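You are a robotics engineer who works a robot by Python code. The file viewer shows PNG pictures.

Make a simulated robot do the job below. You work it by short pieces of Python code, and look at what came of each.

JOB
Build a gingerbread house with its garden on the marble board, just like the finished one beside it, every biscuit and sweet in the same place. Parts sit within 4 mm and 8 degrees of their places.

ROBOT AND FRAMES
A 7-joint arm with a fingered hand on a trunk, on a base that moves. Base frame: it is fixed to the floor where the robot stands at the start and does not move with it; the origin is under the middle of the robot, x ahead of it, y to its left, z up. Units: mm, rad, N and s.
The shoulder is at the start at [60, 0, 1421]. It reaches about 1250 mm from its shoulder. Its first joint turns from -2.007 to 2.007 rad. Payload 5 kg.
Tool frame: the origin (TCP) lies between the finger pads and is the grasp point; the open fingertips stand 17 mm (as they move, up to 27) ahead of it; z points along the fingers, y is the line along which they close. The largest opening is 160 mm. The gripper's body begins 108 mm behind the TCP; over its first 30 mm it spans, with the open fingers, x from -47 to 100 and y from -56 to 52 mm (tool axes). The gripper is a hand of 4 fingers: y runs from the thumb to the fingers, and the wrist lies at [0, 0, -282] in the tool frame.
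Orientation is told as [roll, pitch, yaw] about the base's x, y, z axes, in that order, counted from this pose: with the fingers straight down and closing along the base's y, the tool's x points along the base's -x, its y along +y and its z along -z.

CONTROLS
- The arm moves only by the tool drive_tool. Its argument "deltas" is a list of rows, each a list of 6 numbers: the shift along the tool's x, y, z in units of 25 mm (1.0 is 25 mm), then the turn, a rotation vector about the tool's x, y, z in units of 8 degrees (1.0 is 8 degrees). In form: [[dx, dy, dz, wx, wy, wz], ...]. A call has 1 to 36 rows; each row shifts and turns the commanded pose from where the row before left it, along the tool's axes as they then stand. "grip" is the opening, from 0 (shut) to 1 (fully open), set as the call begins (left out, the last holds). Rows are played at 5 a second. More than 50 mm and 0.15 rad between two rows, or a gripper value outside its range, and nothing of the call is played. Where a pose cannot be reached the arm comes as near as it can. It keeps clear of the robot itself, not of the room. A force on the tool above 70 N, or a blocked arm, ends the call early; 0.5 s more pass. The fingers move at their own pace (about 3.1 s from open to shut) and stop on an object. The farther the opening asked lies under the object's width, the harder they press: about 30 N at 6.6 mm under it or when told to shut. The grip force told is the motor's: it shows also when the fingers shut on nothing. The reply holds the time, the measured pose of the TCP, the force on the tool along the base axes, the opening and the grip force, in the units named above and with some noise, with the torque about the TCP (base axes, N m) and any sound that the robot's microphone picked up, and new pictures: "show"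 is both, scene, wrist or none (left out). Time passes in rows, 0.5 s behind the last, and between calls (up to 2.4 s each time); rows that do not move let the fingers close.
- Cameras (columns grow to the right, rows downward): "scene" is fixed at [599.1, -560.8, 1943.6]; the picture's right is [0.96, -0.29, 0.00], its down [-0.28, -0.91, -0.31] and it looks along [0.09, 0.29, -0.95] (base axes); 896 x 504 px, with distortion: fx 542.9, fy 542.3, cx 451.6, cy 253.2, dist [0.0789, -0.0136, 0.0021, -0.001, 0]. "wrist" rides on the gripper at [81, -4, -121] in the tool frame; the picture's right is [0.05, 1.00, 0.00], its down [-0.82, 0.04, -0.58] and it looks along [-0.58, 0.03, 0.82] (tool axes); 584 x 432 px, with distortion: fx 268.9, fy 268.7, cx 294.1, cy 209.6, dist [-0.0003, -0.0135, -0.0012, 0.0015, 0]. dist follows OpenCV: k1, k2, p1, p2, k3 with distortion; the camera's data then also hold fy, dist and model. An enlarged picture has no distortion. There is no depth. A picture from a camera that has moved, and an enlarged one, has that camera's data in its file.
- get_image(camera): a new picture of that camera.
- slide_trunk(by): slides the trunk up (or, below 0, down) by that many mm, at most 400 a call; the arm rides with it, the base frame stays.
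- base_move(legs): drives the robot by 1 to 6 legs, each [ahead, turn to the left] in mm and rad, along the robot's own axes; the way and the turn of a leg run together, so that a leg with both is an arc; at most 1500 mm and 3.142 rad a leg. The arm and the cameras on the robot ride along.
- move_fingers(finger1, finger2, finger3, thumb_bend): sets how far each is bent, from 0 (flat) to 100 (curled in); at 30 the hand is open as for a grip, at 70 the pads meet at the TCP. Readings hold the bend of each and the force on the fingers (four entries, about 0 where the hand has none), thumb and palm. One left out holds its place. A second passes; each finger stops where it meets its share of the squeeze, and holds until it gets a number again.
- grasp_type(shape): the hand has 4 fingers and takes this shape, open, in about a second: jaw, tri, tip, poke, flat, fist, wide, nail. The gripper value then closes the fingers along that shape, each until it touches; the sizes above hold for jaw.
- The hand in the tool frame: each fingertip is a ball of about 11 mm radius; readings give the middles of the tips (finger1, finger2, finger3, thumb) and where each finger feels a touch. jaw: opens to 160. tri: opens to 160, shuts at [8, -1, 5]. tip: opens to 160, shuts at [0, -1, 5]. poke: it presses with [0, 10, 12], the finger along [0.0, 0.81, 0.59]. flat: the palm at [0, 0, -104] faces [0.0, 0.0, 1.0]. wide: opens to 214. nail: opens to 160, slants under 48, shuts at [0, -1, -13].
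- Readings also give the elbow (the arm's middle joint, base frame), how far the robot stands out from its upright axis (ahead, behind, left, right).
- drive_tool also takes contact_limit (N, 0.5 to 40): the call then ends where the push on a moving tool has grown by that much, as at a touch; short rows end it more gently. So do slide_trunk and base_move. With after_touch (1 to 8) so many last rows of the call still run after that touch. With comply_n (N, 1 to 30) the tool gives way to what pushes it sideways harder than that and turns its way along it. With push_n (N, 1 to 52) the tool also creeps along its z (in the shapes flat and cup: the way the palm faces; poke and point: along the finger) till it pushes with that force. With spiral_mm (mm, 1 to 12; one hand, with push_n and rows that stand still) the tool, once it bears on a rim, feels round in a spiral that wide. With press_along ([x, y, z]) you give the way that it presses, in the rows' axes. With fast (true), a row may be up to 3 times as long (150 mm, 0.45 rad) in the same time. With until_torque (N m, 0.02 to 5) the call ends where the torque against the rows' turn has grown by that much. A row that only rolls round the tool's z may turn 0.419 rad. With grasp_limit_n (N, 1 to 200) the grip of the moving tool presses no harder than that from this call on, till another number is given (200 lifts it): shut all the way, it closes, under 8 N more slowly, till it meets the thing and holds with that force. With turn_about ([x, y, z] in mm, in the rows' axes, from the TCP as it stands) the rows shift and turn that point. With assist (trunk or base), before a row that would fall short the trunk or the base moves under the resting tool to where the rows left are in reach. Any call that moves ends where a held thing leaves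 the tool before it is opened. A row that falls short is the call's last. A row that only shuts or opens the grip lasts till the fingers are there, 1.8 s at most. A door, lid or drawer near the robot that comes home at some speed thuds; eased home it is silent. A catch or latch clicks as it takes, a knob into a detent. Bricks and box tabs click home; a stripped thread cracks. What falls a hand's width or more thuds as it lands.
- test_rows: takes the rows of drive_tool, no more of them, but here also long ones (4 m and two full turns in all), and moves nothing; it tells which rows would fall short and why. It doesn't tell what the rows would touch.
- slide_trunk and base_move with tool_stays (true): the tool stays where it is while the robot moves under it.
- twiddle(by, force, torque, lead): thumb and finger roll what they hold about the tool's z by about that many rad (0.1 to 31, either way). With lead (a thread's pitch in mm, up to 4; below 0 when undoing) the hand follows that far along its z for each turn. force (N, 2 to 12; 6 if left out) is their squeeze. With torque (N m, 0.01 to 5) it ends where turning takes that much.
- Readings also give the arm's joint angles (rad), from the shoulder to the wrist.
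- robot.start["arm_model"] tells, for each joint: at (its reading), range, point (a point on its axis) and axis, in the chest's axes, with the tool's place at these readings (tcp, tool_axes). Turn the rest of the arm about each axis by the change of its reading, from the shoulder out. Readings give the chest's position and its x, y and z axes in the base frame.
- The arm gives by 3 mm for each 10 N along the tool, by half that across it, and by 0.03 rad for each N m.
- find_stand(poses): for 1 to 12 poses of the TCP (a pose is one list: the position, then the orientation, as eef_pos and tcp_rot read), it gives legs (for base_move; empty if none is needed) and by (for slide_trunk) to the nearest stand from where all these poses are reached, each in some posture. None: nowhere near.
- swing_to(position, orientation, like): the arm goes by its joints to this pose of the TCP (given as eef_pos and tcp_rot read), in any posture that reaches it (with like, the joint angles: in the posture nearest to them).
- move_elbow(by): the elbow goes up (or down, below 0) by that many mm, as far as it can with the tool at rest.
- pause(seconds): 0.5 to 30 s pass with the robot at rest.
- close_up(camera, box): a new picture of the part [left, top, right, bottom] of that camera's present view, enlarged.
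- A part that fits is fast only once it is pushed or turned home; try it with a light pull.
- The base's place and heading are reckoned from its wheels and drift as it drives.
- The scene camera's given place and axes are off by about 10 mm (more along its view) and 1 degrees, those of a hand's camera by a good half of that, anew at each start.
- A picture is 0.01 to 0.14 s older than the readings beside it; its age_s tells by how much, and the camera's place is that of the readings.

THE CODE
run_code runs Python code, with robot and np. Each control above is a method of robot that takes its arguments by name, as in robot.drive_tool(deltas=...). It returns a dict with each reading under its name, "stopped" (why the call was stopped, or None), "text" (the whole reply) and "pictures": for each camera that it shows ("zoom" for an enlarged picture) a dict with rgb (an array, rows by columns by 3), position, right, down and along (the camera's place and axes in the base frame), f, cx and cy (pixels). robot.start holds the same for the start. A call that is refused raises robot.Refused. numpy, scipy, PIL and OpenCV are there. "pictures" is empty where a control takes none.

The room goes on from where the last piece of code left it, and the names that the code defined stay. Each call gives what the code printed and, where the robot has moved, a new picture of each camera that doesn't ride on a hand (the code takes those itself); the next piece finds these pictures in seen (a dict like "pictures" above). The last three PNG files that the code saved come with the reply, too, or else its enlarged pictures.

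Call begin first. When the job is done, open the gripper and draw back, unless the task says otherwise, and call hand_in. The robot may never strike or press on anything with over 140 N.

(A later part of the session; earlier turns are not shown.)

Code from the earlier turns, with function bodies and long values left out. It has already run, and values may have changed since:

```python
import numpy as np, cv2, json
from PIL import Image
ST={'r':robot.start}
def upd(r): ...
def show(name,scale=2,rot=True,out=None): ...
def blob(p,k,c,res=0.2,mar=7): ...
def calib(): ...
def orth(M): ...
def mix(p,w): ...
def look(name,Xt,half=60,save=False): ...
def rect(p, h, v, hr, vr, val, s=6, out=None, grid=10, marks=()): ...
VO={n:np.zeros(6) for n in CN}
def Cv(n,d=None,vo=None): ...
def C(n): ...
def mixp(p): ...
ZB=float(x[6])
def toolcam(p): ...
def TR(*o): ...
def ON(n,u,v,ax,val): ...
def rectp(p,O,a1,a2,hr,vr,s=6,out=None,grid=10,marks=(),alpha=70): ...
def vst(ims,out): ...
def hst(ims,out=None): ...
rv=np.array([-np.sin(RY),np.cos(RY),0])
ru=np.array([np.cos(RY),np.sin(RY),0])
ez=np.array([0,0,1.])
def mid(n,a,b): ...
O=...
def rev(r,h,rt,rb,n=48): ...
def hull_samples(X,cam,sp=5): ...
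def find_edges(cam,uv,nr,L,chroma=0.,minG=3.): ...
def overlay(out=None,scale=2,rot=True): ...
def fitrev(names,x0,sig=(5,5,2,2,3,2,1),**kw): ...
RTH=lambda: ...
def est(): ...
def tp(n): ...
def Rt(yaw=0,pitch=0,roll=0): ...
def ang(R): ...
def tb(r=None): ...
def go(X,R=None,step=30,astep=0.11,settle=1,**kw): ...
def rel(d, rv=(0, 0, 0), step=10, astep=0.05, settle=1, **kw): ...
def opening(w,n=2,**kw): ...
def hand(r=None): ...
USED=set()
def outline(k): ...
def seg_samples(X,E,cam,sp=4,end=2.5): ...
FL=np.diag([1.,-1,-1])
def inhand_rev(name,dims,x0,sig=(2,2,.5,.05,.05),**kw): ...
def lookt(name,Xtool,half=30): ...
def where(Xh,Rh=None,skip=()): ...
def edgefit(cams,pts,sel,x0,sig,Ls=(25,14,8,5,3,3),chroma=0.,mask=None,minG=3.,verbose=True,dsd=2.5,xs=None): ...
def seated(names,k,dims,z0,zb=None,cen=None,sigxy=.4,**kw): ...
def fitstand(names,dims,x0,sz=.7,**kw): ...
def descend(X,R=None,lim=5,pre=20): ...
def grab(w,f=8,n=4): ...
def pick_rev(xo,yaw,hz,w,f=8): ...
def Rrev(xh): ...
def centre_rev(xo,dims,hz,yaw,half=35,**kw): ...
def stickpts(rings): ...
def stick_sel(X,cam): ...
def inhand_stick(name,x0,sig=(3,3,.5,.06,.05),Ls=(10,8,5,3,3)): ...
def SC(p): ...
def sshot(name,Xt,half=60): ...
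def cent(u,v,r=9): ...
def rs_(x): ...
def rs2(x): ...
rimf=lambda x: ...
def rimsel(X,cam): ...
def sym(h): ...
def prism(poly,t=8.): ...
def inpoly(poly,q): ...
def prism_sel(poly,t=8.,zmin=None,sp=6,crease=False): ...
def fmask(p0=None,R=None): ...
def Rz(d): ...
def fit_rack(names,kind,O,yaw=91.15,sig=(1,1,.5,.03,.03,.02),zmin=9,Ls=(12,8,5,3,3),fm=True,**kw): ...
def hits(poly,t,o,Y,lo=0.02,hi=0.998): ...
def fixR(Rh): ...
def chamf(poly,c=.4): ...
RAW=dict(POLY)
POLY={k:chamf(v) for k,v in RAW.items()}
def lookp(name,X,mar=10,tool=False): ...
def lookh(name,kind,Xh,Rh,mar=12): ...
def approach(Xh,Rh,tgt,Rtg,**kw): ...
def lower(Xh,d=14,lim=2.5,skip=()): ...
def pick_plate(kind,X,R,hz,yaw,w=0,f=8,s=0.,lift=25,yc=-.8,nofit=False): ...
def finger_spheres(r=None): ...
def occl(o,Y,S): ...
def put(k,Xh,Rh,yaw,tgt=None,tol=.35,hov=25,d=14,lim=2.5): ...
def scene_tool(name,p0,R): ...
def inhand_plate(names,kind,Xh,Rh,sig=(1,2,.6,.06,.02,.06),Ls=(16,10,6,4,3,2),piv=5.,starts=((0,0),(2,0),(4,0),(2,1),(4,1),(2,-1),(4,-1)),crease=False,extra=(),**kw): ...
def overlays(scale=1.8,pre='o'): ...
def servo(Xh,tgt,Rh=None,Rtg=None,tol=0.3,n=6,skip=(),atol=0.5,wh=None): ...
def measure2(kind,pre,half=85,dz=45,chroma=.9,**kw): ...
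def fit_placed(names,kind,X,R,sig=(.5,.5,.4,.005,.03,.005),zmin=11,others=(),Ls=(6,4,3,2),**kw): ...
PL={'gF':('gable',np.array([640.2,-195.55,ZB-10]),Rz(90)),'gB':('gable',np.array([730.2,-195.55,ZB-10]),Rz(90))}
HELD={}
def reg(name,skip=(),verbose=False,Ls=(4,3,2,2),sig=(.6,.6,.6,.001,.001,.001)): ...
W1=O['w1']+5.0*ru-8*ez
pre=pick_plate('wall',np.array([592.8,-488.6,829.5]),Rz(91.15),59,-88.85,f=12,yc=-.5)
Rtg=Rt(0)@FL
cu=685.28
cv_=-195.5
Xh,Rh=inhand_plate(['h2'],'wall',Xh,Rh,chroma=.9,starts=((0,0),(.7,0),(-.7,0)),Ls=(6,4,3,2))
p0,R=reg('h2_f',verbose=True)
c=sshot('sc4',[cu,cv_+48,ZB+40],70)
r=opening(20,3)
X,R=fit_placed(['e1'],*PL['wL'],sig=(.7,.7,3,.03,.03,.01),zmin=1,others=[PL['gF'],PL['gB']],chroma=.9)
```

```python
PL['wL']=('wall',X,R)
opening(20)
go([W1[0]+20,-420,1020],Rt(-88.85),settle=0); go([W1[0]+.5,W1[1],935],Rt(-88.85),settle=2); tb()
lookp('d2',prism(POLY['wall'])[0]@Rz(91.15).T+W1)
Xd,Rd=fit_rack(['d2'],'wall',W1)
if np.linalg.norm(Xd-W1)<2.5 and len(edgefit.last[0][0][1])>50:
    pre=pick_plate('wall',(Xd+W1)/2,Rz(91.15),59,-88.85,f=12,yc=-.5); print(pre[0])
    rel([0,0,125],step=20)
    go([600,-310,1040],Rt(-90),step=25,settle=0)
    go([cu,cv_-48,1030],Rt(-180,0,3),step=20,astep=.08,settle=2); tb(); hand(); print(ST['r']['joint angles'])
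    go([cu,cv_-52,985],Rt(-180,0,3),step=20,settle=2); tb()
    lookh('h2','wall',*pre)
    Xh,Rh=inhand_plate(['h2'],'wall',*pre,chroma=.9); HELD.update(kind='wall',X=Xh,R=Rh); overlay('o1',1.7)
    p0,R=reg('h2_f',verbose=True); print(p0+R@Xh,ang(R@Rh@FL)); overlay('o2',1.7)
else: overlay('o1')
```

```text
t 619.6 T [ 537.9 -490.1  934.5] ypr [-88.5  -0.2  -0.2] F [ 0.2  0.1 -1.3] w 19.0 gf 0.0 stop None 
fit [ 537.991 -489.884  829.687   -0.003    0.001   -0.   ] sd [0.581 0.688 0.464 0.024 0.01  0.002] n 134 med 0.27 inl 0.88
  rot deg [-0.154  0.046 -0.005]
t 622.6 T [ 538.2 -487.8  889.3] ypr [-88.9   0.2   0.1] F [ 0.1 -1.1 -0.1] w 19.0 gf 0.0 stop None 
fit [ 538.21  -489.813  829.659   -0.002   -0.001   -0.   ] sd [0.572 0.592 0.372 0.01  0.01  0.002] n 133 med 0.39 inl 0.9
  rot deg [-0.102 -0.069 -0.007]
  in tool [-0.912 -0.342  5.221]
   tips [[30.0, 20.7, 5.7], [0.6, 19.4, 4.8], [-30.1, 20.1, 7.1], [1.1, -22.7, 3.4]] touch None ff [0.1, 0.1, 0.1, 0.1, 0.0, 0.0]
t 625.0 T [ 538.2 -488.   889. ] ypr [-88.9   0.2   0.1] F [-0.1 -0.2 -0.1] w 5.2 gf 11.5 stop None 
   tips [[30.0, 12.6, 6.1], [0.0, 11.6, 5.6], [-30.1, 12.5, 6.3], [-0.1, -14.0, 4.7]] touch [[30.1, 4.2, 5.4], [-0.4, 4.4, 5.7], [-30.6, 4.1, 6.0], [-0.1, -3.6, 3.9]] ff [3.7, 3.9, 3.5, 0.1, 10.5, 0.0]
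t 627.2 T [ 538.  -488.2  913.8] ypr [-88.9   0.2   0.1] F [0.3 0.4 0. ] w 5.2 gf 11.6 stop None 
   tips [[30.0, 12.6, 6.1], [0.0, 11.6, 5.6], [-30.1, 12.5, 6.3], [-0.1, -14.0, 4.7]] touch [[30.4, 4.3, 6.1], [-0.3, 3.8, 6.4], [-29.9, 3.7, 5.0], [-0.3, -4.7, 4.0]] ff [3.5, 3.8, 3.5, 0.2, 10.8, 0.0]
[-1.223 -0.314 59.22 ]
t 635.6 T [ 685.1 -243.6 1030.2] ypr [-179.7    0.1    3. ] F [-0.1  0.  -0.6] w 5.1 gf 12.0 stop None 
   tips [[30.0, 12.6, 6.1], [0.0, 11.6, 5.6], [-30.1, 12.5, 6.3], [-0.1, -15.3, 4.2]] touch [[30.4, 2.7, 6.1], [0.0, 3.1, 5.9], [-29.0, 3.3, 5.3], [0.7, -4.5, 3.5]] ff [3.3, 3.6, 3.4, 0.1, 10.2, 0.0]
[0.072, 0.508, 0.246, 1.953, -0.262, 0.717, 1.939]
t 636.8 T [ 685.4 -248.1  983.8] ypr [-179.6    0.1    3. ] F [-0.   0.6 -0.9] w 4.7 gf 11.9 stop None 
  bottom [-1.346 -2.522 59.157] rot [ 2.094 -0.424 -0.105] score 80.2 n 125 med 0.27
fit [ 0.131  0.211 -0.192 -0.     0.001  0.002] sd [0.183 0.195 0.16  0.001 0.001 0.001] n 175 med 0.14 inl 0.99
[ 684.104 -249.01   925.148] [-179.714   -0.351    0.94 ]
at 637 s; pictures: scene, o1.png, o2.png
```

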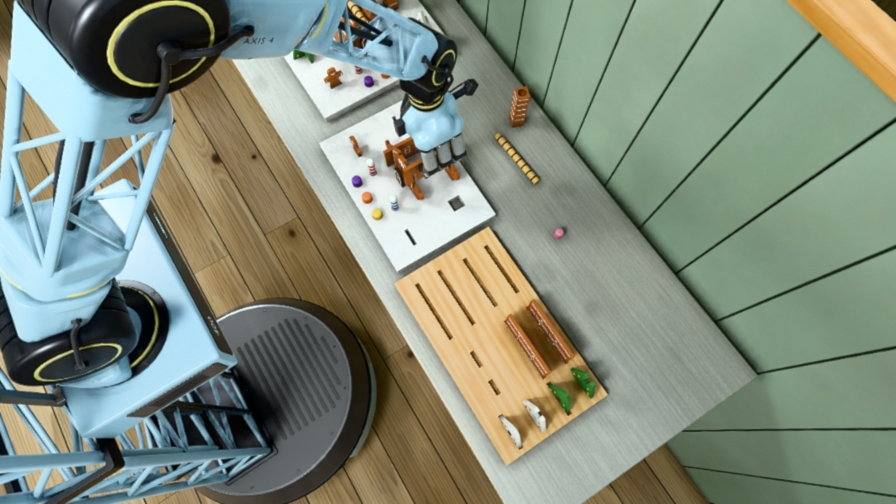

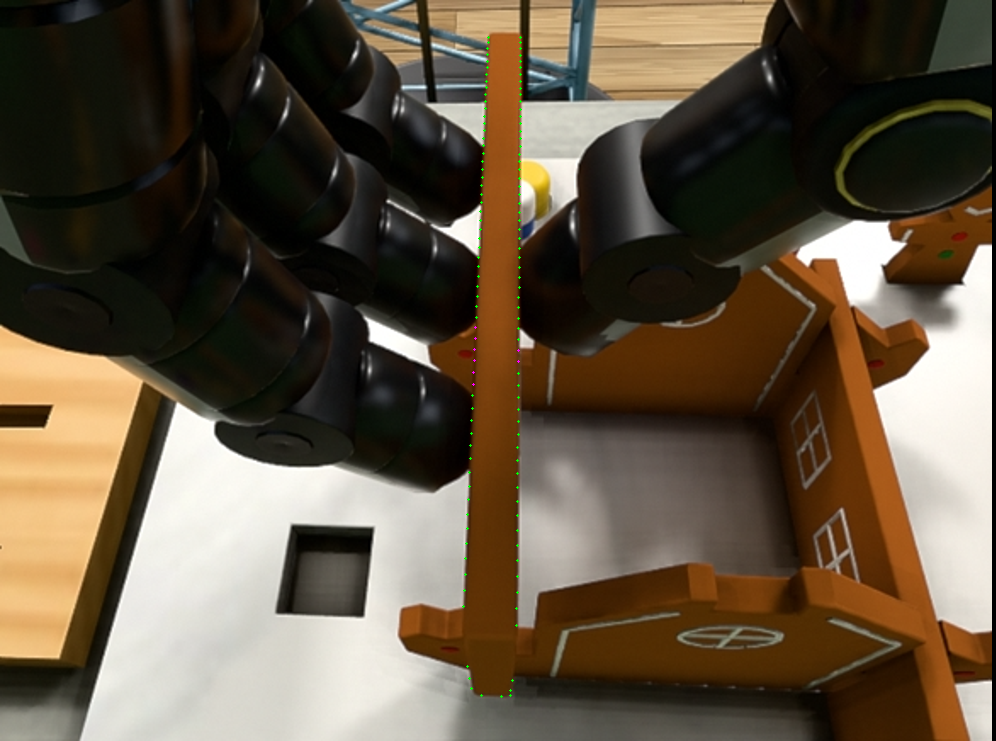

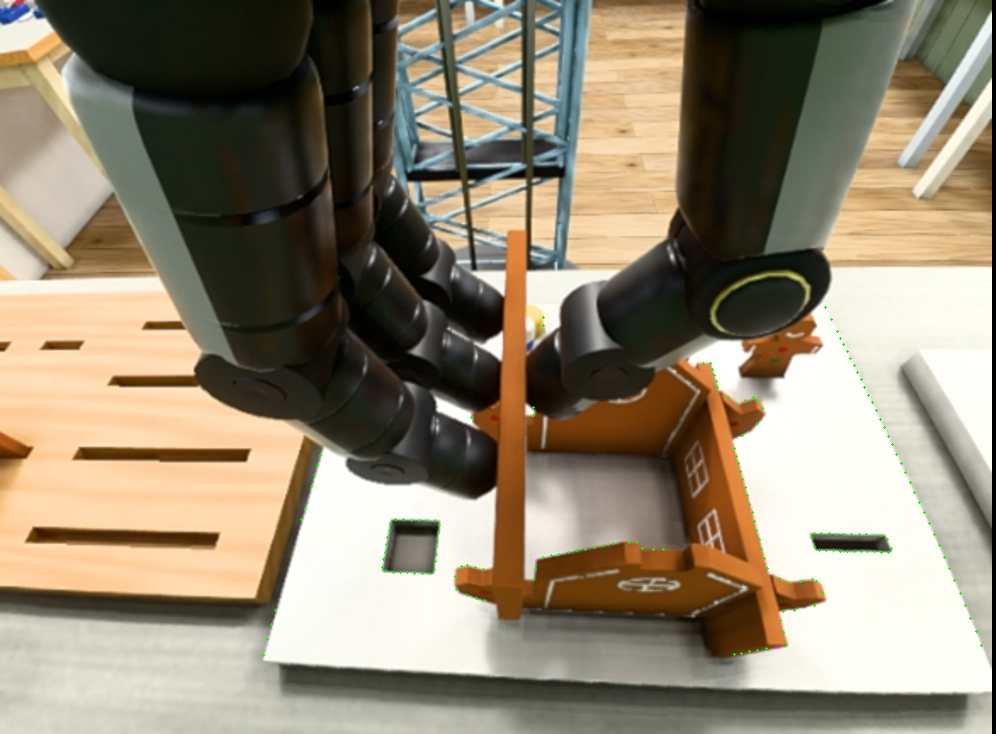

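```python
Rtg=Rt(-180)@FL
servo(Xh,[cu,cv_-48.2,ZB+76],Rh,Rtg,tol=.45,atol=np.array([.8,.6,.4]))
lookh('h2','wall',Xh,Rh); Xh,Rh=inhand_plate(['h2'],'wall',Xh,Rh,chroma=.9,starts=((0,0),(.7,0),(-.7,0)),Ls=(6,4,3,2)); HELD.update(X=Xh,R=Rh)
r=rel([0,0,-30],step=3,contact_limit=3); tb()
if not r['stopped']:
    servo(Xh,[cu,cv_-48.2,ZB+45],Rh,Rtg,tol=.45,atol=np.array([.8,.6,.4]))
    r=rel([0,0,-22],step=1.5,contact_limit=3); tb(); print(where(Xh)[0])
if not r['stopped']:
    r=rel([0,0,-26],step=1,contact_limit=2.5); tb(); hand(); X=where(Xh)[0]; print(X)
lookh('h3','wall',Xh,Rh,25); show('h3',out='o1',scale=1.7)
```

```text
err [-1.17 -5.32 10.29] rot [-0.94  0.35  0.29] n 174
  err [ 0.74  0.26 -0.14] rot [-0.08 -0.13 -0.26] n 167
  err [ 0.23 -0.57 -0.23] rot [-0.07 -0.2  -0.27] n 168
  err [-0.53  0.05  0.48] rot [-0.09 -0.18 -0.24] n 164
  err [-0.19  0.19 -0.06] rot [-0.06 -0.16 -0.25] n 167
  bottom [-1.226 -2.772 59.134] rot [ 2.373 -0.342 -0.168] score 79.0 n 122 med 0.2
t 643.0 T [ 686.9 -244.1  944.6] ypr [-180.3    0.6    2.2] F [ 0.4 -0.8 -0.8] w 4.7 gf 12.4 stop None 
  err [ 0.7  -0.05  1.61] rot [ 0.23 -0.26 -0.2 ] n 171
  err [-0.2  -0.2  -0.15] rot [ 0.22 -0.13 -0.16] n 175
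t 647.3 T [ 685.9 -243.3  920.3] ypr [-180.3    0.6    2.2] F [ 0.3  0.6 -0.4] w 4.6 gf 11.7 stop None 
[ 685.065 -243.226  860.107]
t 652.6 T [ 686.1 -242.5  899.3] ypr [-180.3    0.6    2.2] F [1.  0.3 0.2] w 4.6 gf 12.3 stop stopped in row 24: the force on the tool changed by as much as was asked; the commanded pose now lies on the row's line, as far along as the tool got 
   tips [[30.0, 12.6, 6.1], [0.0, 11.6, 5.6], [-30.1, 12.5, 6.3], [0.0, -12.9, 4.5]] touch [[31.1, 3.1, 6.2], [-0.5, 2.5, 6.4], [-29.7, 3.0, 4.4], [-0.2, -4.9, 3.9]] ff [3.8, 3.6, 3.7, 0.1, 10.8, 0.0]
[ 685.128 -243.443  839.602]
at 653 s; pictures: scene, o1.png
```

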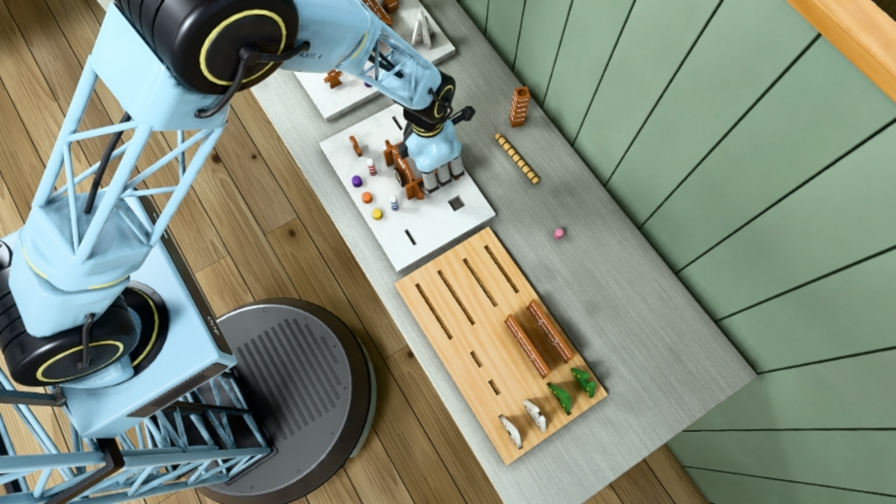

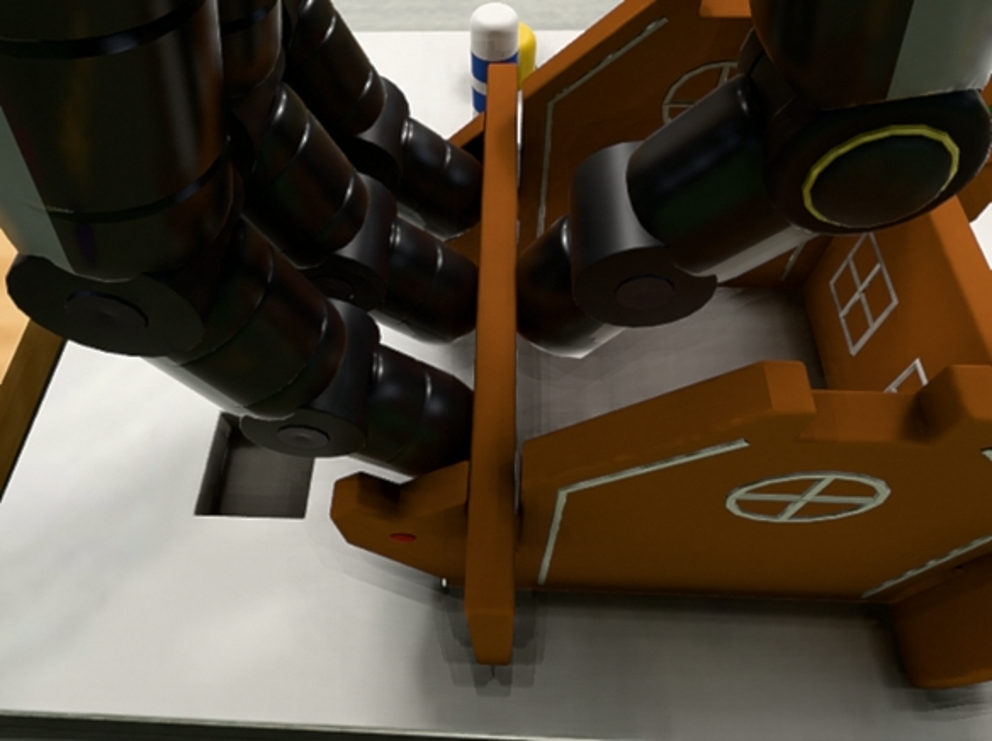

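```python
r=opening(20,3); tb(); HELD.clear()
rel([0,0,30],step=6,contact_limit=5); rel([0,0,100],step=20,settle=1); tb()
PL['wR']=('wall',np.array([685.2,-243.45,ZB+.5]),Rz(0))
go([690,-420,1040],Rt(-88.85),settle=0); upd(robot.grasp_type(shape='tip')); opening(18,4)
GU=O['gU']+5.0*ru-8*ez; GL=GU+55*ru; WL=O['wL']+5*ru-8*ez; WU=O['wU']+5*ru-8*ez; print(GU,GL,WL,WU)
go([GL[0],GL[1],1000],Rt(-88.85),settle=0); go([GL[0]+1,GL[1]-10,955],Rt(-88.85),settle=2); tb()
lookp('d2',prism(POLY['low'])[0]@Rz(91.15).T+GL)
Xd,Rd=fit_rack(['d2'],'low',GL,zmin=11); overlay('o1',1.7); show('d2_f',out='o2',scale=1.7)
```

```text
t 654.6 T [ 686.1 -242.5  899.2] ypr [-180.3    0.6    2.2] F [-0.6 -0.3 -0.2] w 19.0 gf 0.0 stop None 
t 657.7 T [ 686.5 -245.1 1029.7] ypr [-180.3    0.6    2.2] F [ 0.2 -0.1  0.1] w 19.0 gf 0.0 stop None 
[ 658.159 -766.924  829.5  ] [ 713.148 -765.82   829.5  ] [ 597.837 -767.988  829.5  ] [ 543.036 -768.998  829.5  ]
t 670.6 T [ 713.8 -776.2  956.2] ypr [-88.6  -0.1  -0.1] F [ 0.9 -0.6 -0.4] w 18.6 gf 0.0 stop None 
fit [ 712.668 -765.807  829.756    0.016   -0.003    0.004] sd [0.14  0.86  0.479 0.013 0.002 0.003] n 152 med 0.49 inl 0.84
  rot deg [ 0.914 -0.165  0.229]
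at 671 s; pictures: scene, o1.png, o2.png
```

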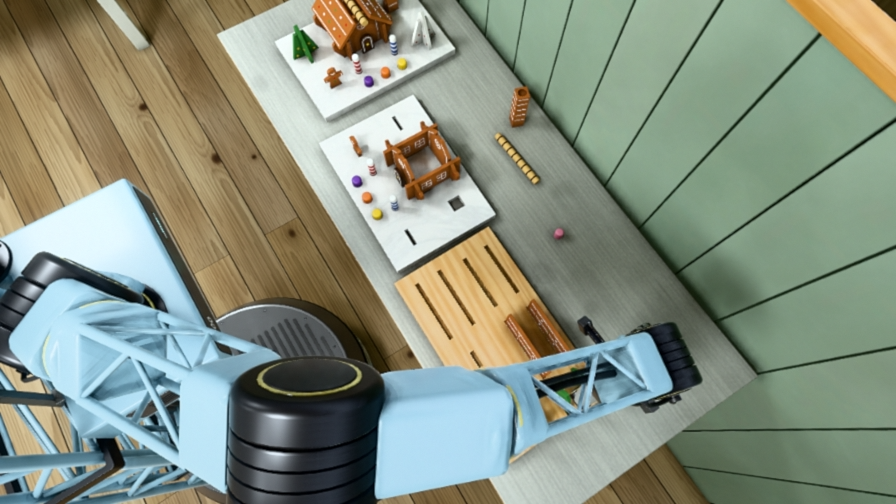

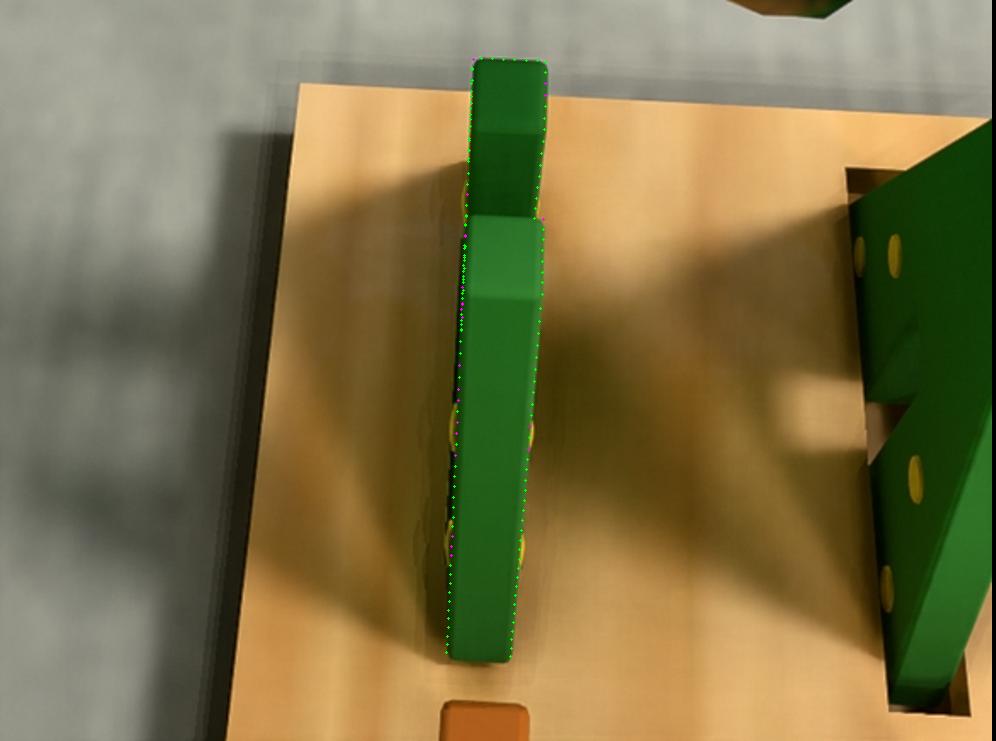

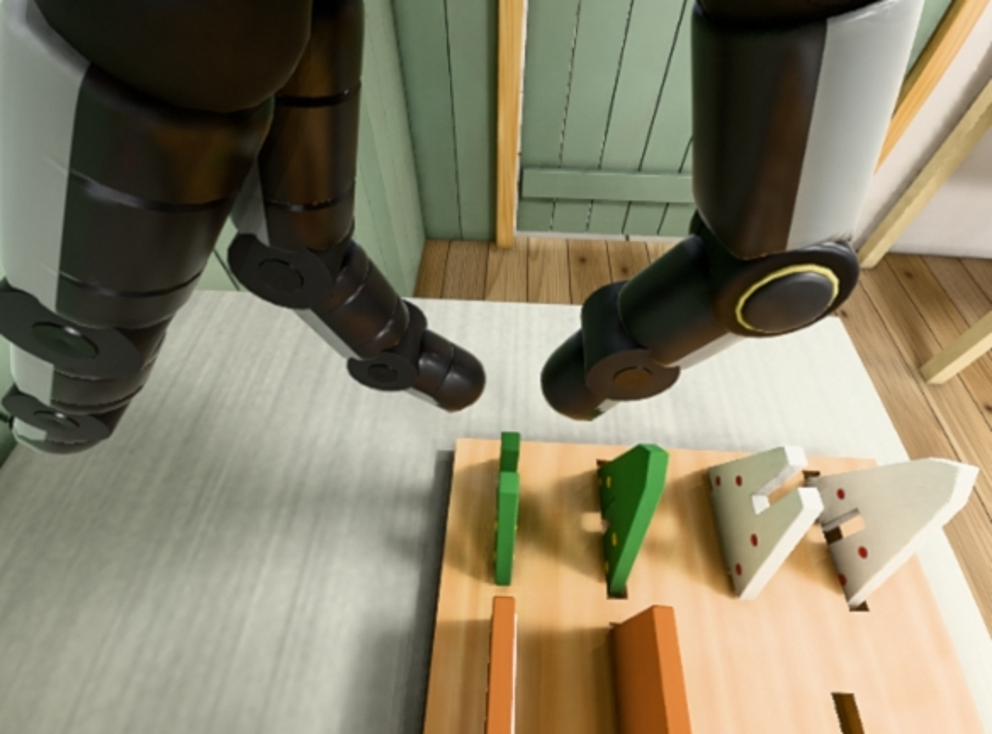

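```python
cl=lambda p:[tuple(q) for q in np.vstack([p,p[:1]])]
hst([rectp('r2a',GL-4*ru,rv,ez,(40,-40),(100,-2),s=8,grid=5,marks=[cl(RAW['low'])],alpha=40),rectp('r2a',GU-4*ru,rv,ez,(40,-40),(100,-2),s=8,grid=5,marks=[cl(RAW['up'])],alpha=40)],'o1')
hst([rectp('r2b',WL-4*ru,rv,ez,(40,-40),(100,-2),s=8,grid=5,marks=[cl(RAW['low'])],alpha=40),rectp('r2b',WU-4*ru,rv,ez,(40,-40),(100,-2),s=8,grid=5,marks=[cl(RAW['up'])],alpha=40)],'o2')
```

```text
at 671 s; pictures: o1.png, o2.png
```

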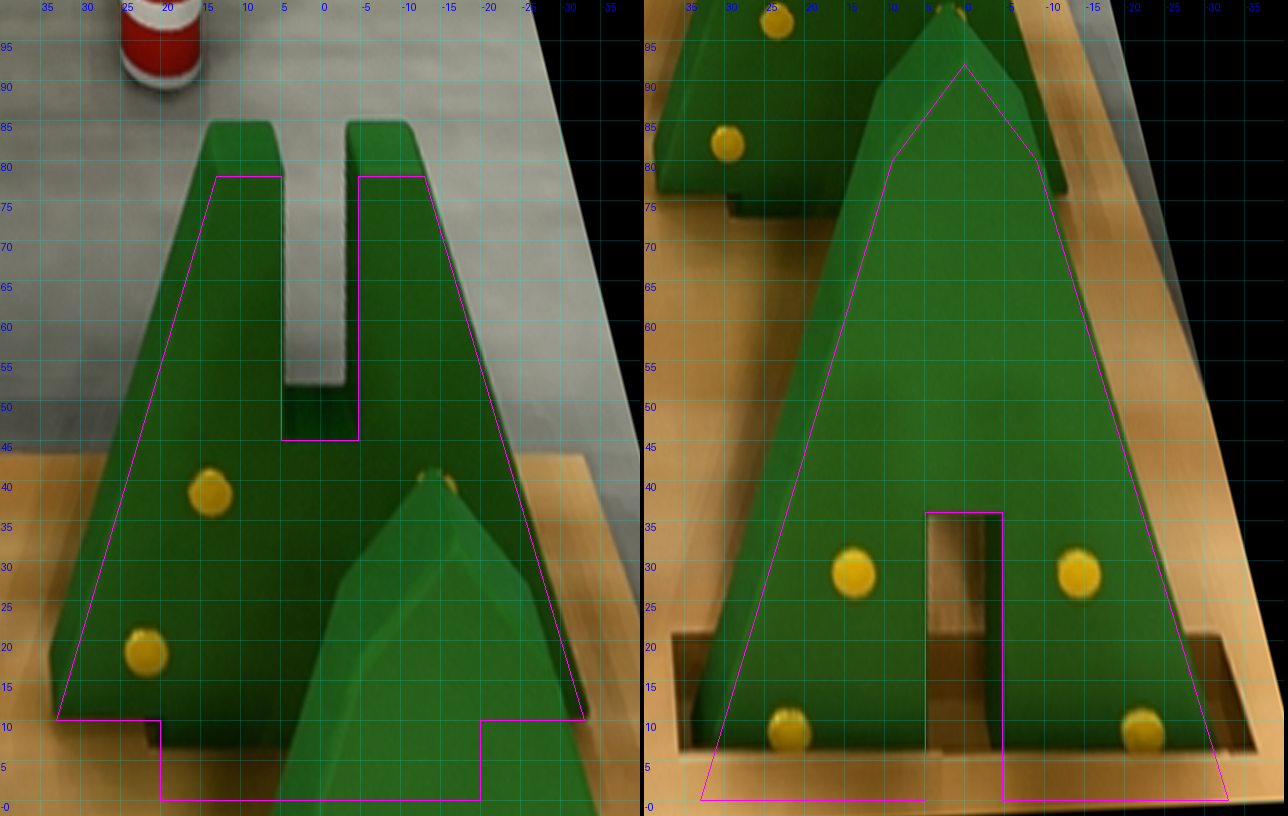

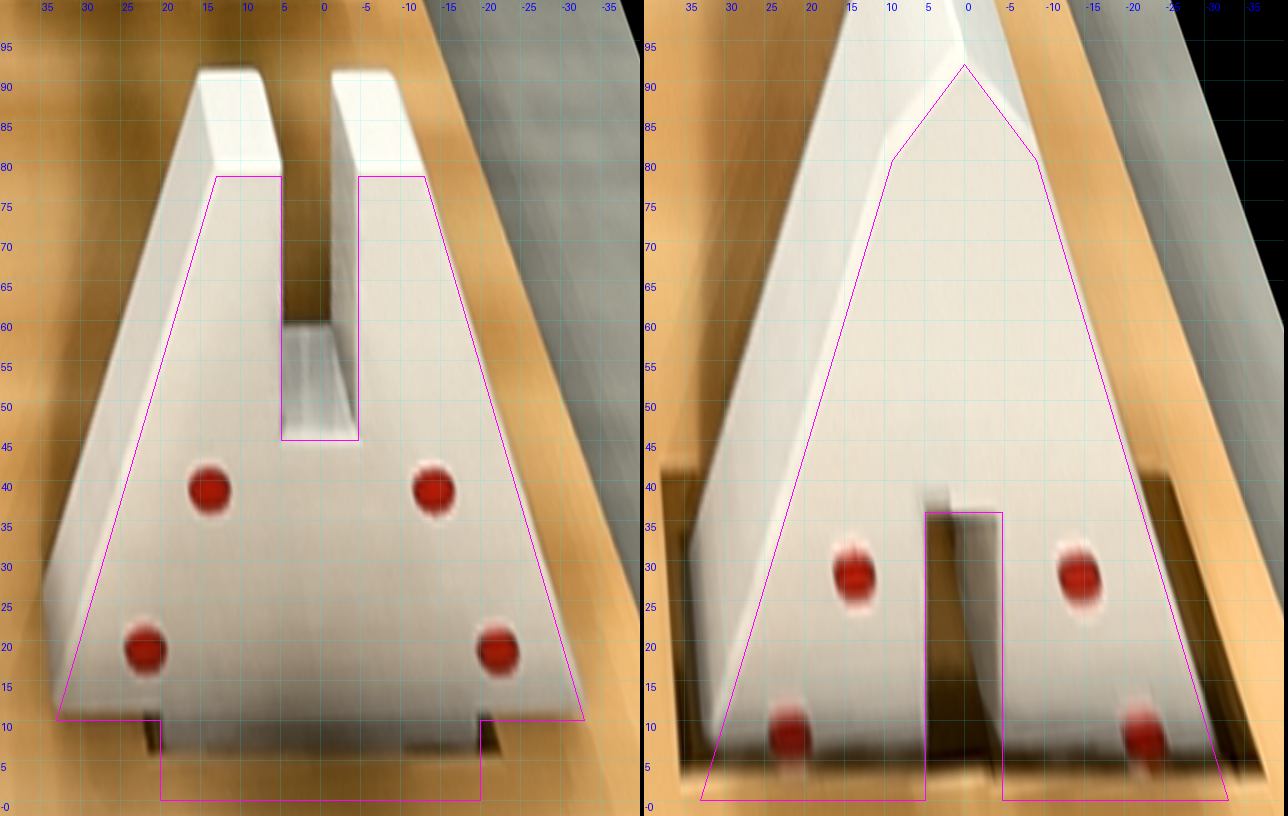

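```python
RAW['low']=sym([(20,0),(20,10),(33.1,10),(33.65,11),(13.5,78),(4.8,78),(4.8,45)])
RAW['up']=sym([(4.8,36),(4.8,0),(33.1,0),(33.65,1),(9.8,80),(0,92.3)])
def chamf(poly,c=.4):
    out=[]
    for a,b,d in zip(np.roll(poly,1,0),poly,np.roll(poly,-1,0)):
        l1,l2=np.linalg.norm(a-b),np.linalg.norm(d-b); e1=(a-b)/l1; e2=(d-b)/l2
        if e1@e2>-0.6 and min(l1,l2)>2: out+=[b+c*e1,b+c*e2]
        else: out.append(b)
    return np.array(out)
POLY['low']=chamf(RAW['low']); POLY['up']=chamf(RAW['up'])
Xd,Rd=fit_rack(['d2'],'low',GL,zmin=10.2,sig=(1,1,.5,.005,.03,.02))
pre=pick_plate('low',np.array([712.9,-765.8,829.5]),Rz(91.15),72,-88.85,f=8,s=-10.3,yc=-1.2); print(pre[0])
rel([0,0,140],step=20)
go([695,-200,1070],Rt(-90),step=25,settle=0); go([695,-72,1060],Rt(-90),step=25,settle=0)
go([680,-66,945],Rt(-90,0,2.4),step=20,settle=2,contact_limit=6); tb(); hand()
lookh('h2','low',*pre)
Xh,Rh=inhand_plate(['h2'],'low',*pre,chroma=.8); HELD.update(kind='low',X=Xh,R=Rh); hst([pick_plate.im,overlay(scale=1.7)],'o1')
p0,R=reg('h2_f',verbose=True); overlay('o2',1.5)
c=sshot('sc2',p0+R@Xh+[0,0,30],55); Image.fromarray(c['rgb']).save('o3.png')
```

```text
fit [ 712.594 -766.234  829.825    0.002   -0.002    0.001] sd [0.224 0.302 0.448 0.004 0.003 0.004] n 138 med 0.42 inl 0.88
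  rot deg [ 0.111 -0.112  0.06 ]
t 674.0 T [ 713.4 -774.7  901.6] ypr [-88.6  -0.1  -0.1] F [ 0.1  0.9 -0.1] w 18.6 gf 0.1 stop None 
fit [ 712.289 -766.295  829.843    0.008    0.001   -0.002] sd [0.22  0.5   0.361 0.008 0.003 0.004] n 132 med 0.37 inl 0.87
  rot deg [ 0.459  0.036 -0.115]
  in tool [-1.25  -1.218  5.58 ]
   tips [[30.2, 121.5, -13.1], [0.2, 18.7, 6.2], [-29.7, 125.0, -14.8], [-0.4, -21.3, 4.7]] touch None ff [0.0, 0.1, 0.0, 0.0, 0.0, 0.1]
t 676.5 T [ 713.4 -774.6  901.6] ypr [-88.6  -0.1   0. ] F [-0.3 -0.1  0.3] w 4.5 gf 8.2 stop None 
   tips [[29.5, 102.9, 2.0], [0.7, 13.4, 6.1], [-29.9, 94.9, 4.0], [-0.1, -13.6, 4.0]] touch [None, [-0.3, 3.8, 7.1], None, [-0.5, -2.5, 4.1]] ff [0.1, 7.1, 0.0, 0.0, 7.0, 0.0]
t 678.8 T [ 713.7 -773.2  927.6] ypr [-88.6  -0.1  -0.1] F [0.9 0.4 0.2] w 4.4 gf 8.5 stop None 
   tips [[29.5, 102.9, 2.0], [0.7, 13.4, 6.1], [-29.7, 94.0, 3.2], [-0.1, -13.6, 4.0]] touch [None, [0.4, 5.3, 5.9], None, [-0.6, -3.2, 3.9]] ff [0.0, 7.0, 0.0, 0.0, 7.1, 0.0]
[ 9.698 -1.151 72.477]
t 692.7 T [681.2 -65.  945.7] ypr [-90.    0.2   2.2] F [-0.3 -0.2 -1. ] w 4.1 gf 8.3 stop None 
   tips [[29.5, 102.9, 2.0], [-0.3, 12.2, 5.8], [-29.7, 94.0, 3.2], [-0.1, -13.6, 4.0]] touch [None, [0.1, 4.0, 6.2], None, [-0.2, -3.8, 4.9]] ff [0.0, 6.5, 0.0, 0.1, 6.5, 0.1]
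  bottom [ 8.01  -3.001 72.531] rot [ 2.846 -0.489  0.249] score 90.1 n 127 med 0.2
fit [-0.212 -0.907  0.4   -0.001 -0.     0.001] sd [0.243 0.286 0.244 0.001 0.001 0.001] n 93 med 0.25 inl 0.89
at 693 s; pictures: scene, o1.png, o2.png, o3.png
```

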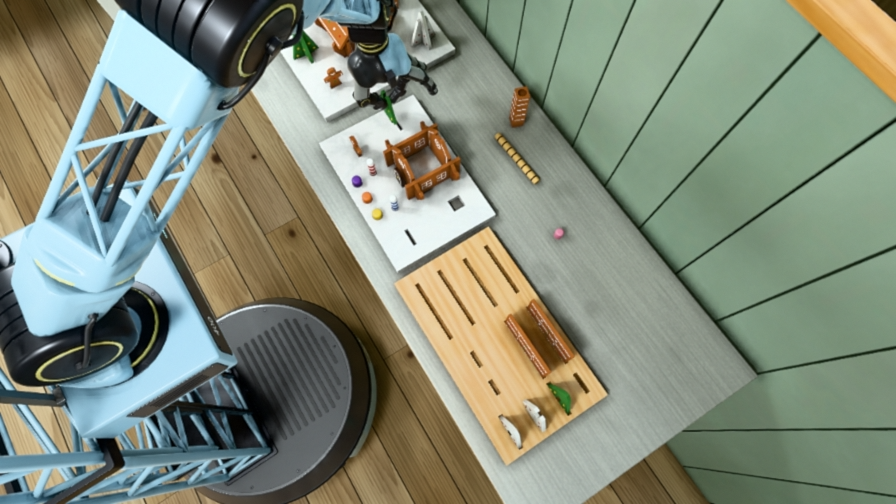

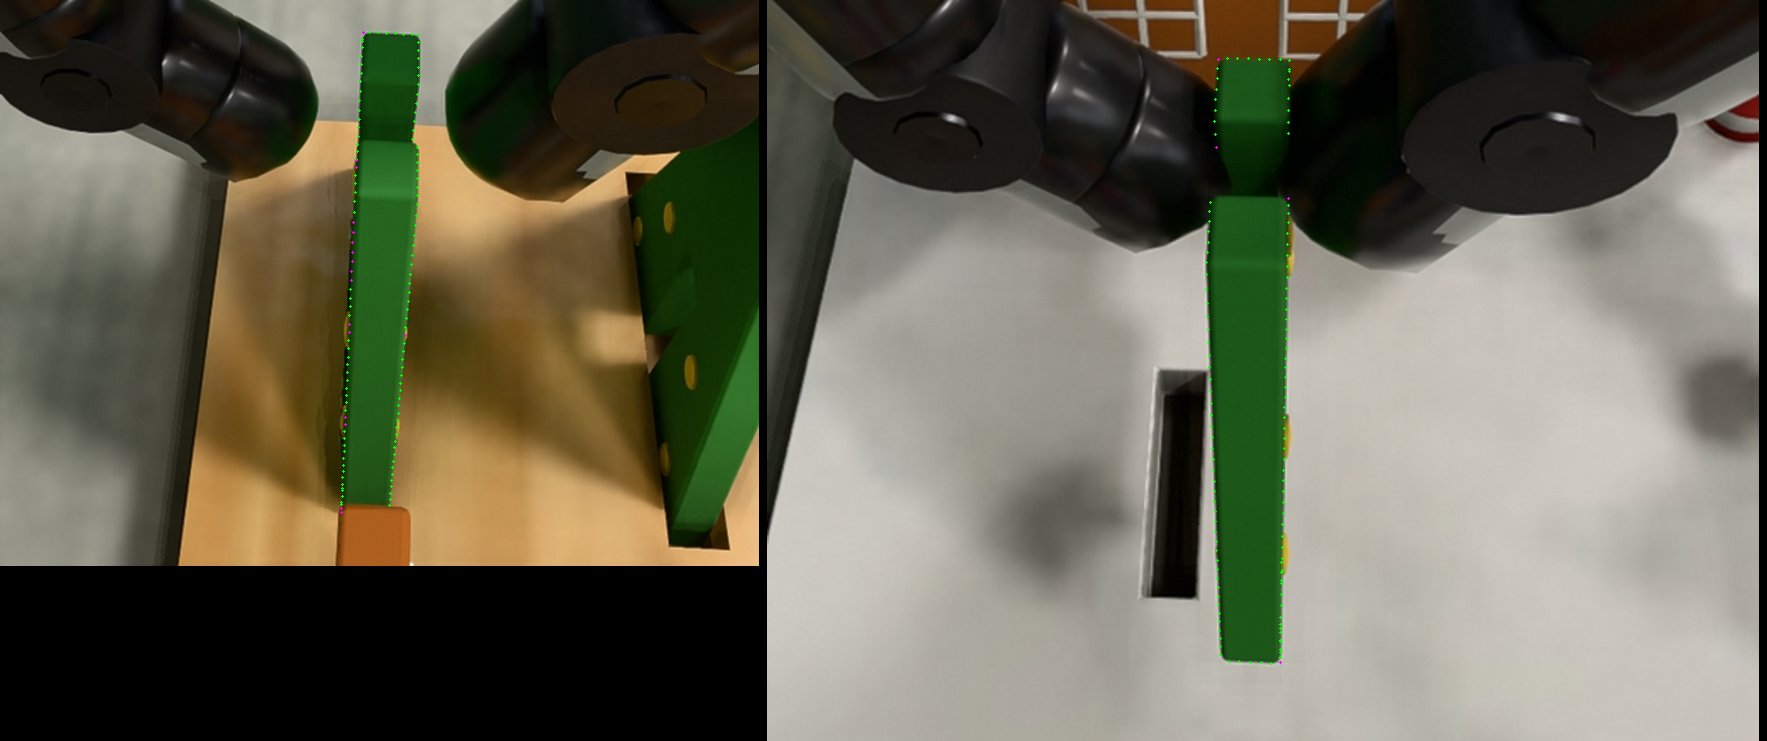

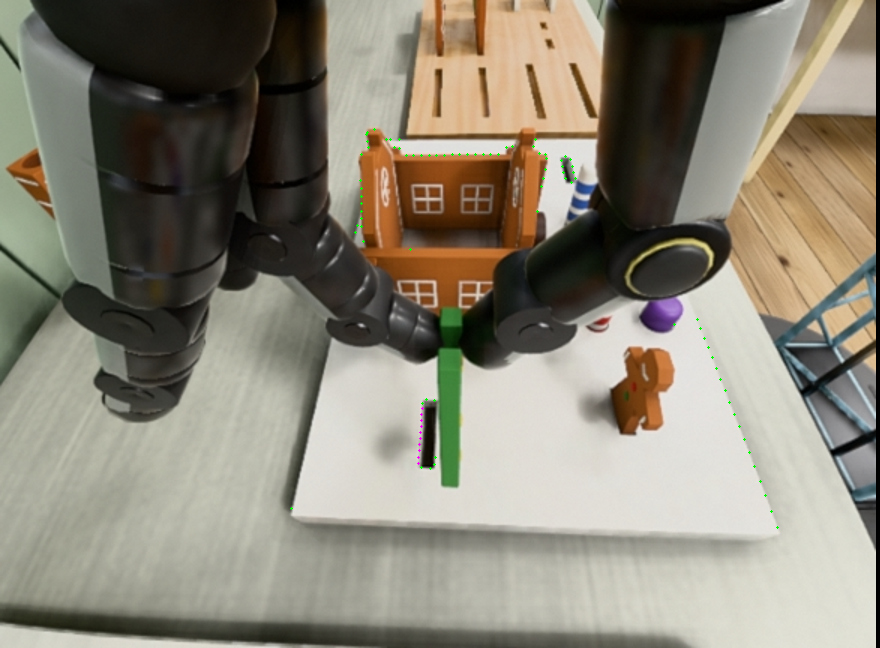

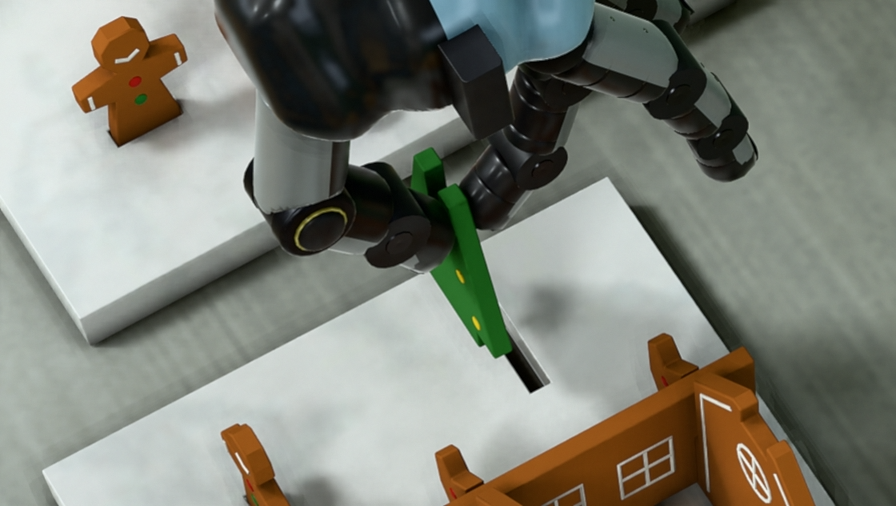

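```python
def remeasure(kind,Xh,Rh,chroma=.8):
    lookh('h2',kind,Xh,Rh); X,R=inhand_plate(['h2'],kind,Xh,Rh,chroma=chroma,starts=((0,0),(.6,0),(-.6,0)),Ls=(8,5,3,2),sig=(.7,1,.3,.03,.015,.03)); HELD.update(kind=kind,X=X,R=R); return X,R
Rtg=Rt(-90)@FL
approach(Xh,Rh,[695,-63.3,ZB+12],Rtg,step=10,contact_limit=4)
Xh,Rh=remeasure('low',Xh,Rh); overlay('o1',1.5)
X=put('tG',Xh,Rh,-90,hov=0)
c=sshot('sc4',[695,-63,ZB+25],50); Image.fromarray(c['rgb']).save('o2.png')
```

```text
bottom [ 7.934 -3.039 72.542] rot [ 2.872 -0.558  0.258] score 82.9 n 124 med 0.18
  err [-0.23  1.55  9.1 ] rot [-0.24  0.09 -0.28] n 77
  err [ 0.05  0.09 -0.37] rot [-0.33  0.11 -0.23] n 69
t 698.7 T [695.  -71.8 903.3] ypr [-89.9   0.3   2.8] F [0.9 0.5 1.9] w 4.2 gf 8.8 stop stopped in row 14: the force on the tool changed by as much as was asked; the commanded pose now lies on the row's line, as far along as the tool got 
   tips [[29.5, 102.9, 2.0], [-0.3, 12.2, 5.8], [-29.7, 94.0, 3.2], [-0.1, -13.6, 4.0]] touch [None, [-0.4, 3.5, 5.3], None, [-0.1, -4.0, 4.9]] ff [0.1, 7.0, 0.0, 0.0, 7.1, 0.0]
   torque [-0.01, 0.02, 0.0]
  bottom now [695.745 -62.108 829.91 ] depth 9.0
at 699 s; pictures: scene, o1.png, o2.png
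```

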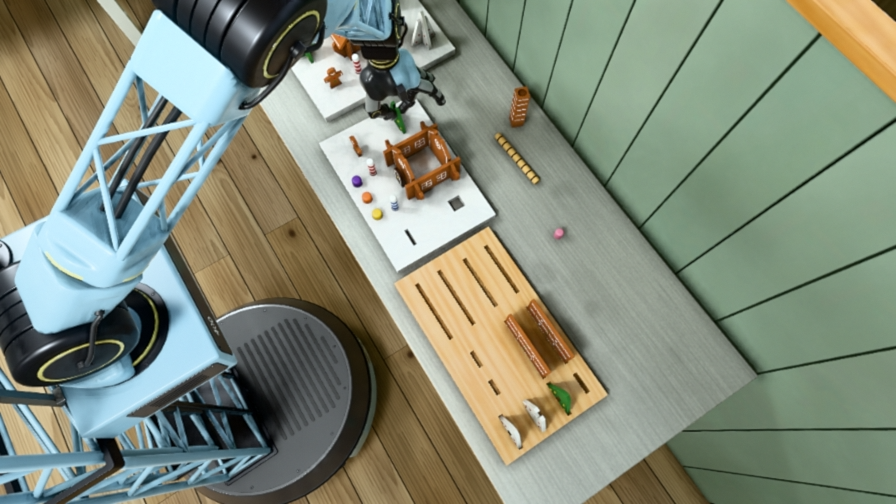

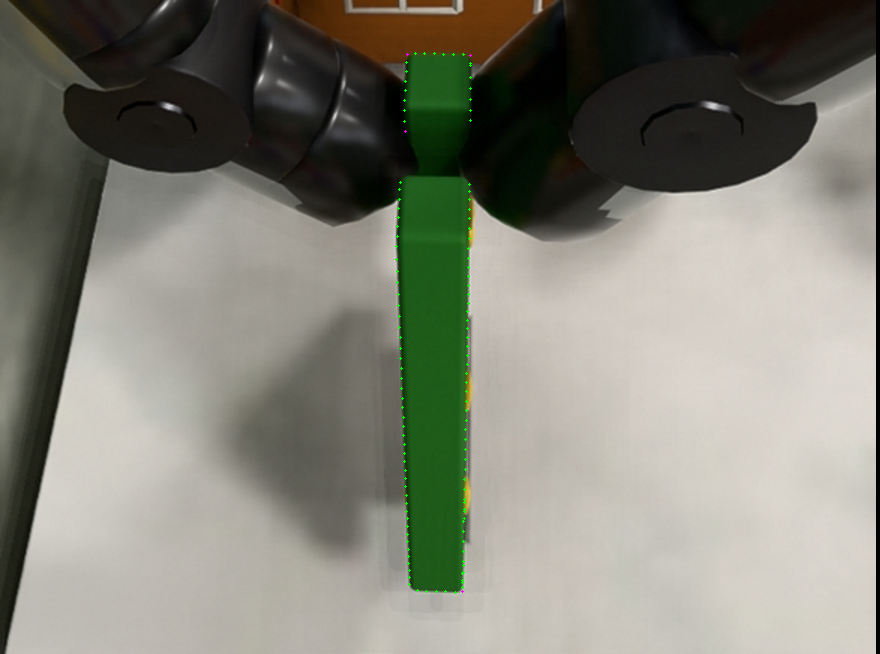

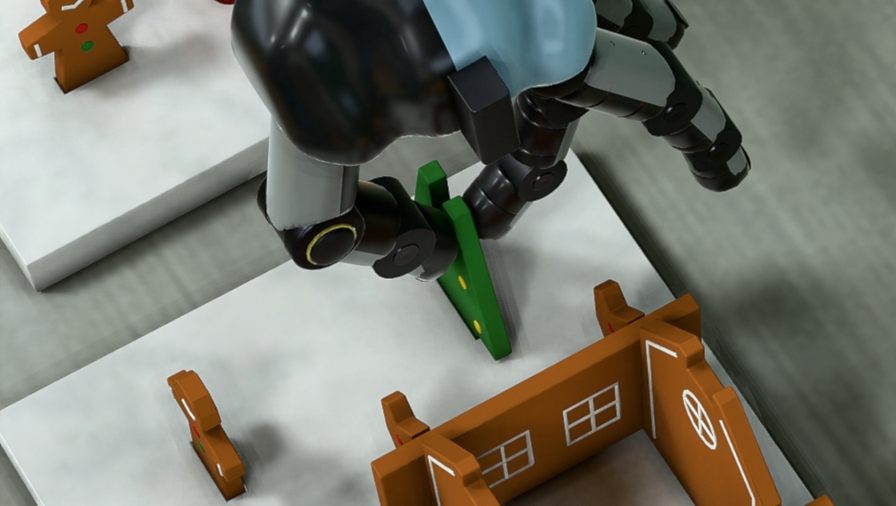

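```python
r=opening(20,3); tb(); HELD.clear(); USED.add('tG')
rel([0,0,40],step=8,settle=2)
X0=np.array([695,-63.3,ZB-9.5]); lookp('e1',prism(POLY['low'])[0]@Rz(90).T+X0); reg('e1_f'); VO['e1']=VO['e1_f']
X,R=fit_placed(['e1'],'low',X0,Rz(90),sig=(.5,.5,.5,.01,.04,.015),zmin=10.2,chroma=.8); PL['gl']=('low',X,R); a=overlay(scale=1.3)
rel([0,0,90],step=25)
go([GU[0],GU[1],1040],Rt(-88.85),settle=0); go([GU[0]+1,GU[1],965],Rt(-88.85),settle=2); tb()
lookp('d2',prism(POLY['up'])[0]@Rz(91.15).T+GU)
Xd,Rd=fit_rack(['d2'],'up',GU,sig=(1,1,.5,.005,.03,.02)); hst([a,overlay(scale=1.3)],'o1')
```

```text
t 701.1 T [695.  -71.8 903. ] ypr [-89.9   0.3   2.8] F [ 0.5 -0.  -0.4] w 19.7 gf 0.1 stop None 
fit [695.23  -63.078 829.36   -0.001   0.004  -0.004] sd [0.161 0.256 0.47  0.005 0.003 0.003] n 86 med 0.21 inl 0.98
  rot deg [-0.063  0.235 -0.223]
t 710.8 T [ 661.8 -767.4  964.9] ypr [-88.8  -0.1   0.2] F [ 0.   0.1 -0.3] w 19.8 gf 0.0 stop None 
fit [ 658.231 -767.828  829.632    0.002   -0.001   -0.001] sd [0.156 0.442 0.483 0.005 0.002 0.004] n 70 med 0.17 inl 0.96
  rot deg [ 0.097 -0.069 -0.067]
at 711 s; pictures: scene, o1.png
```

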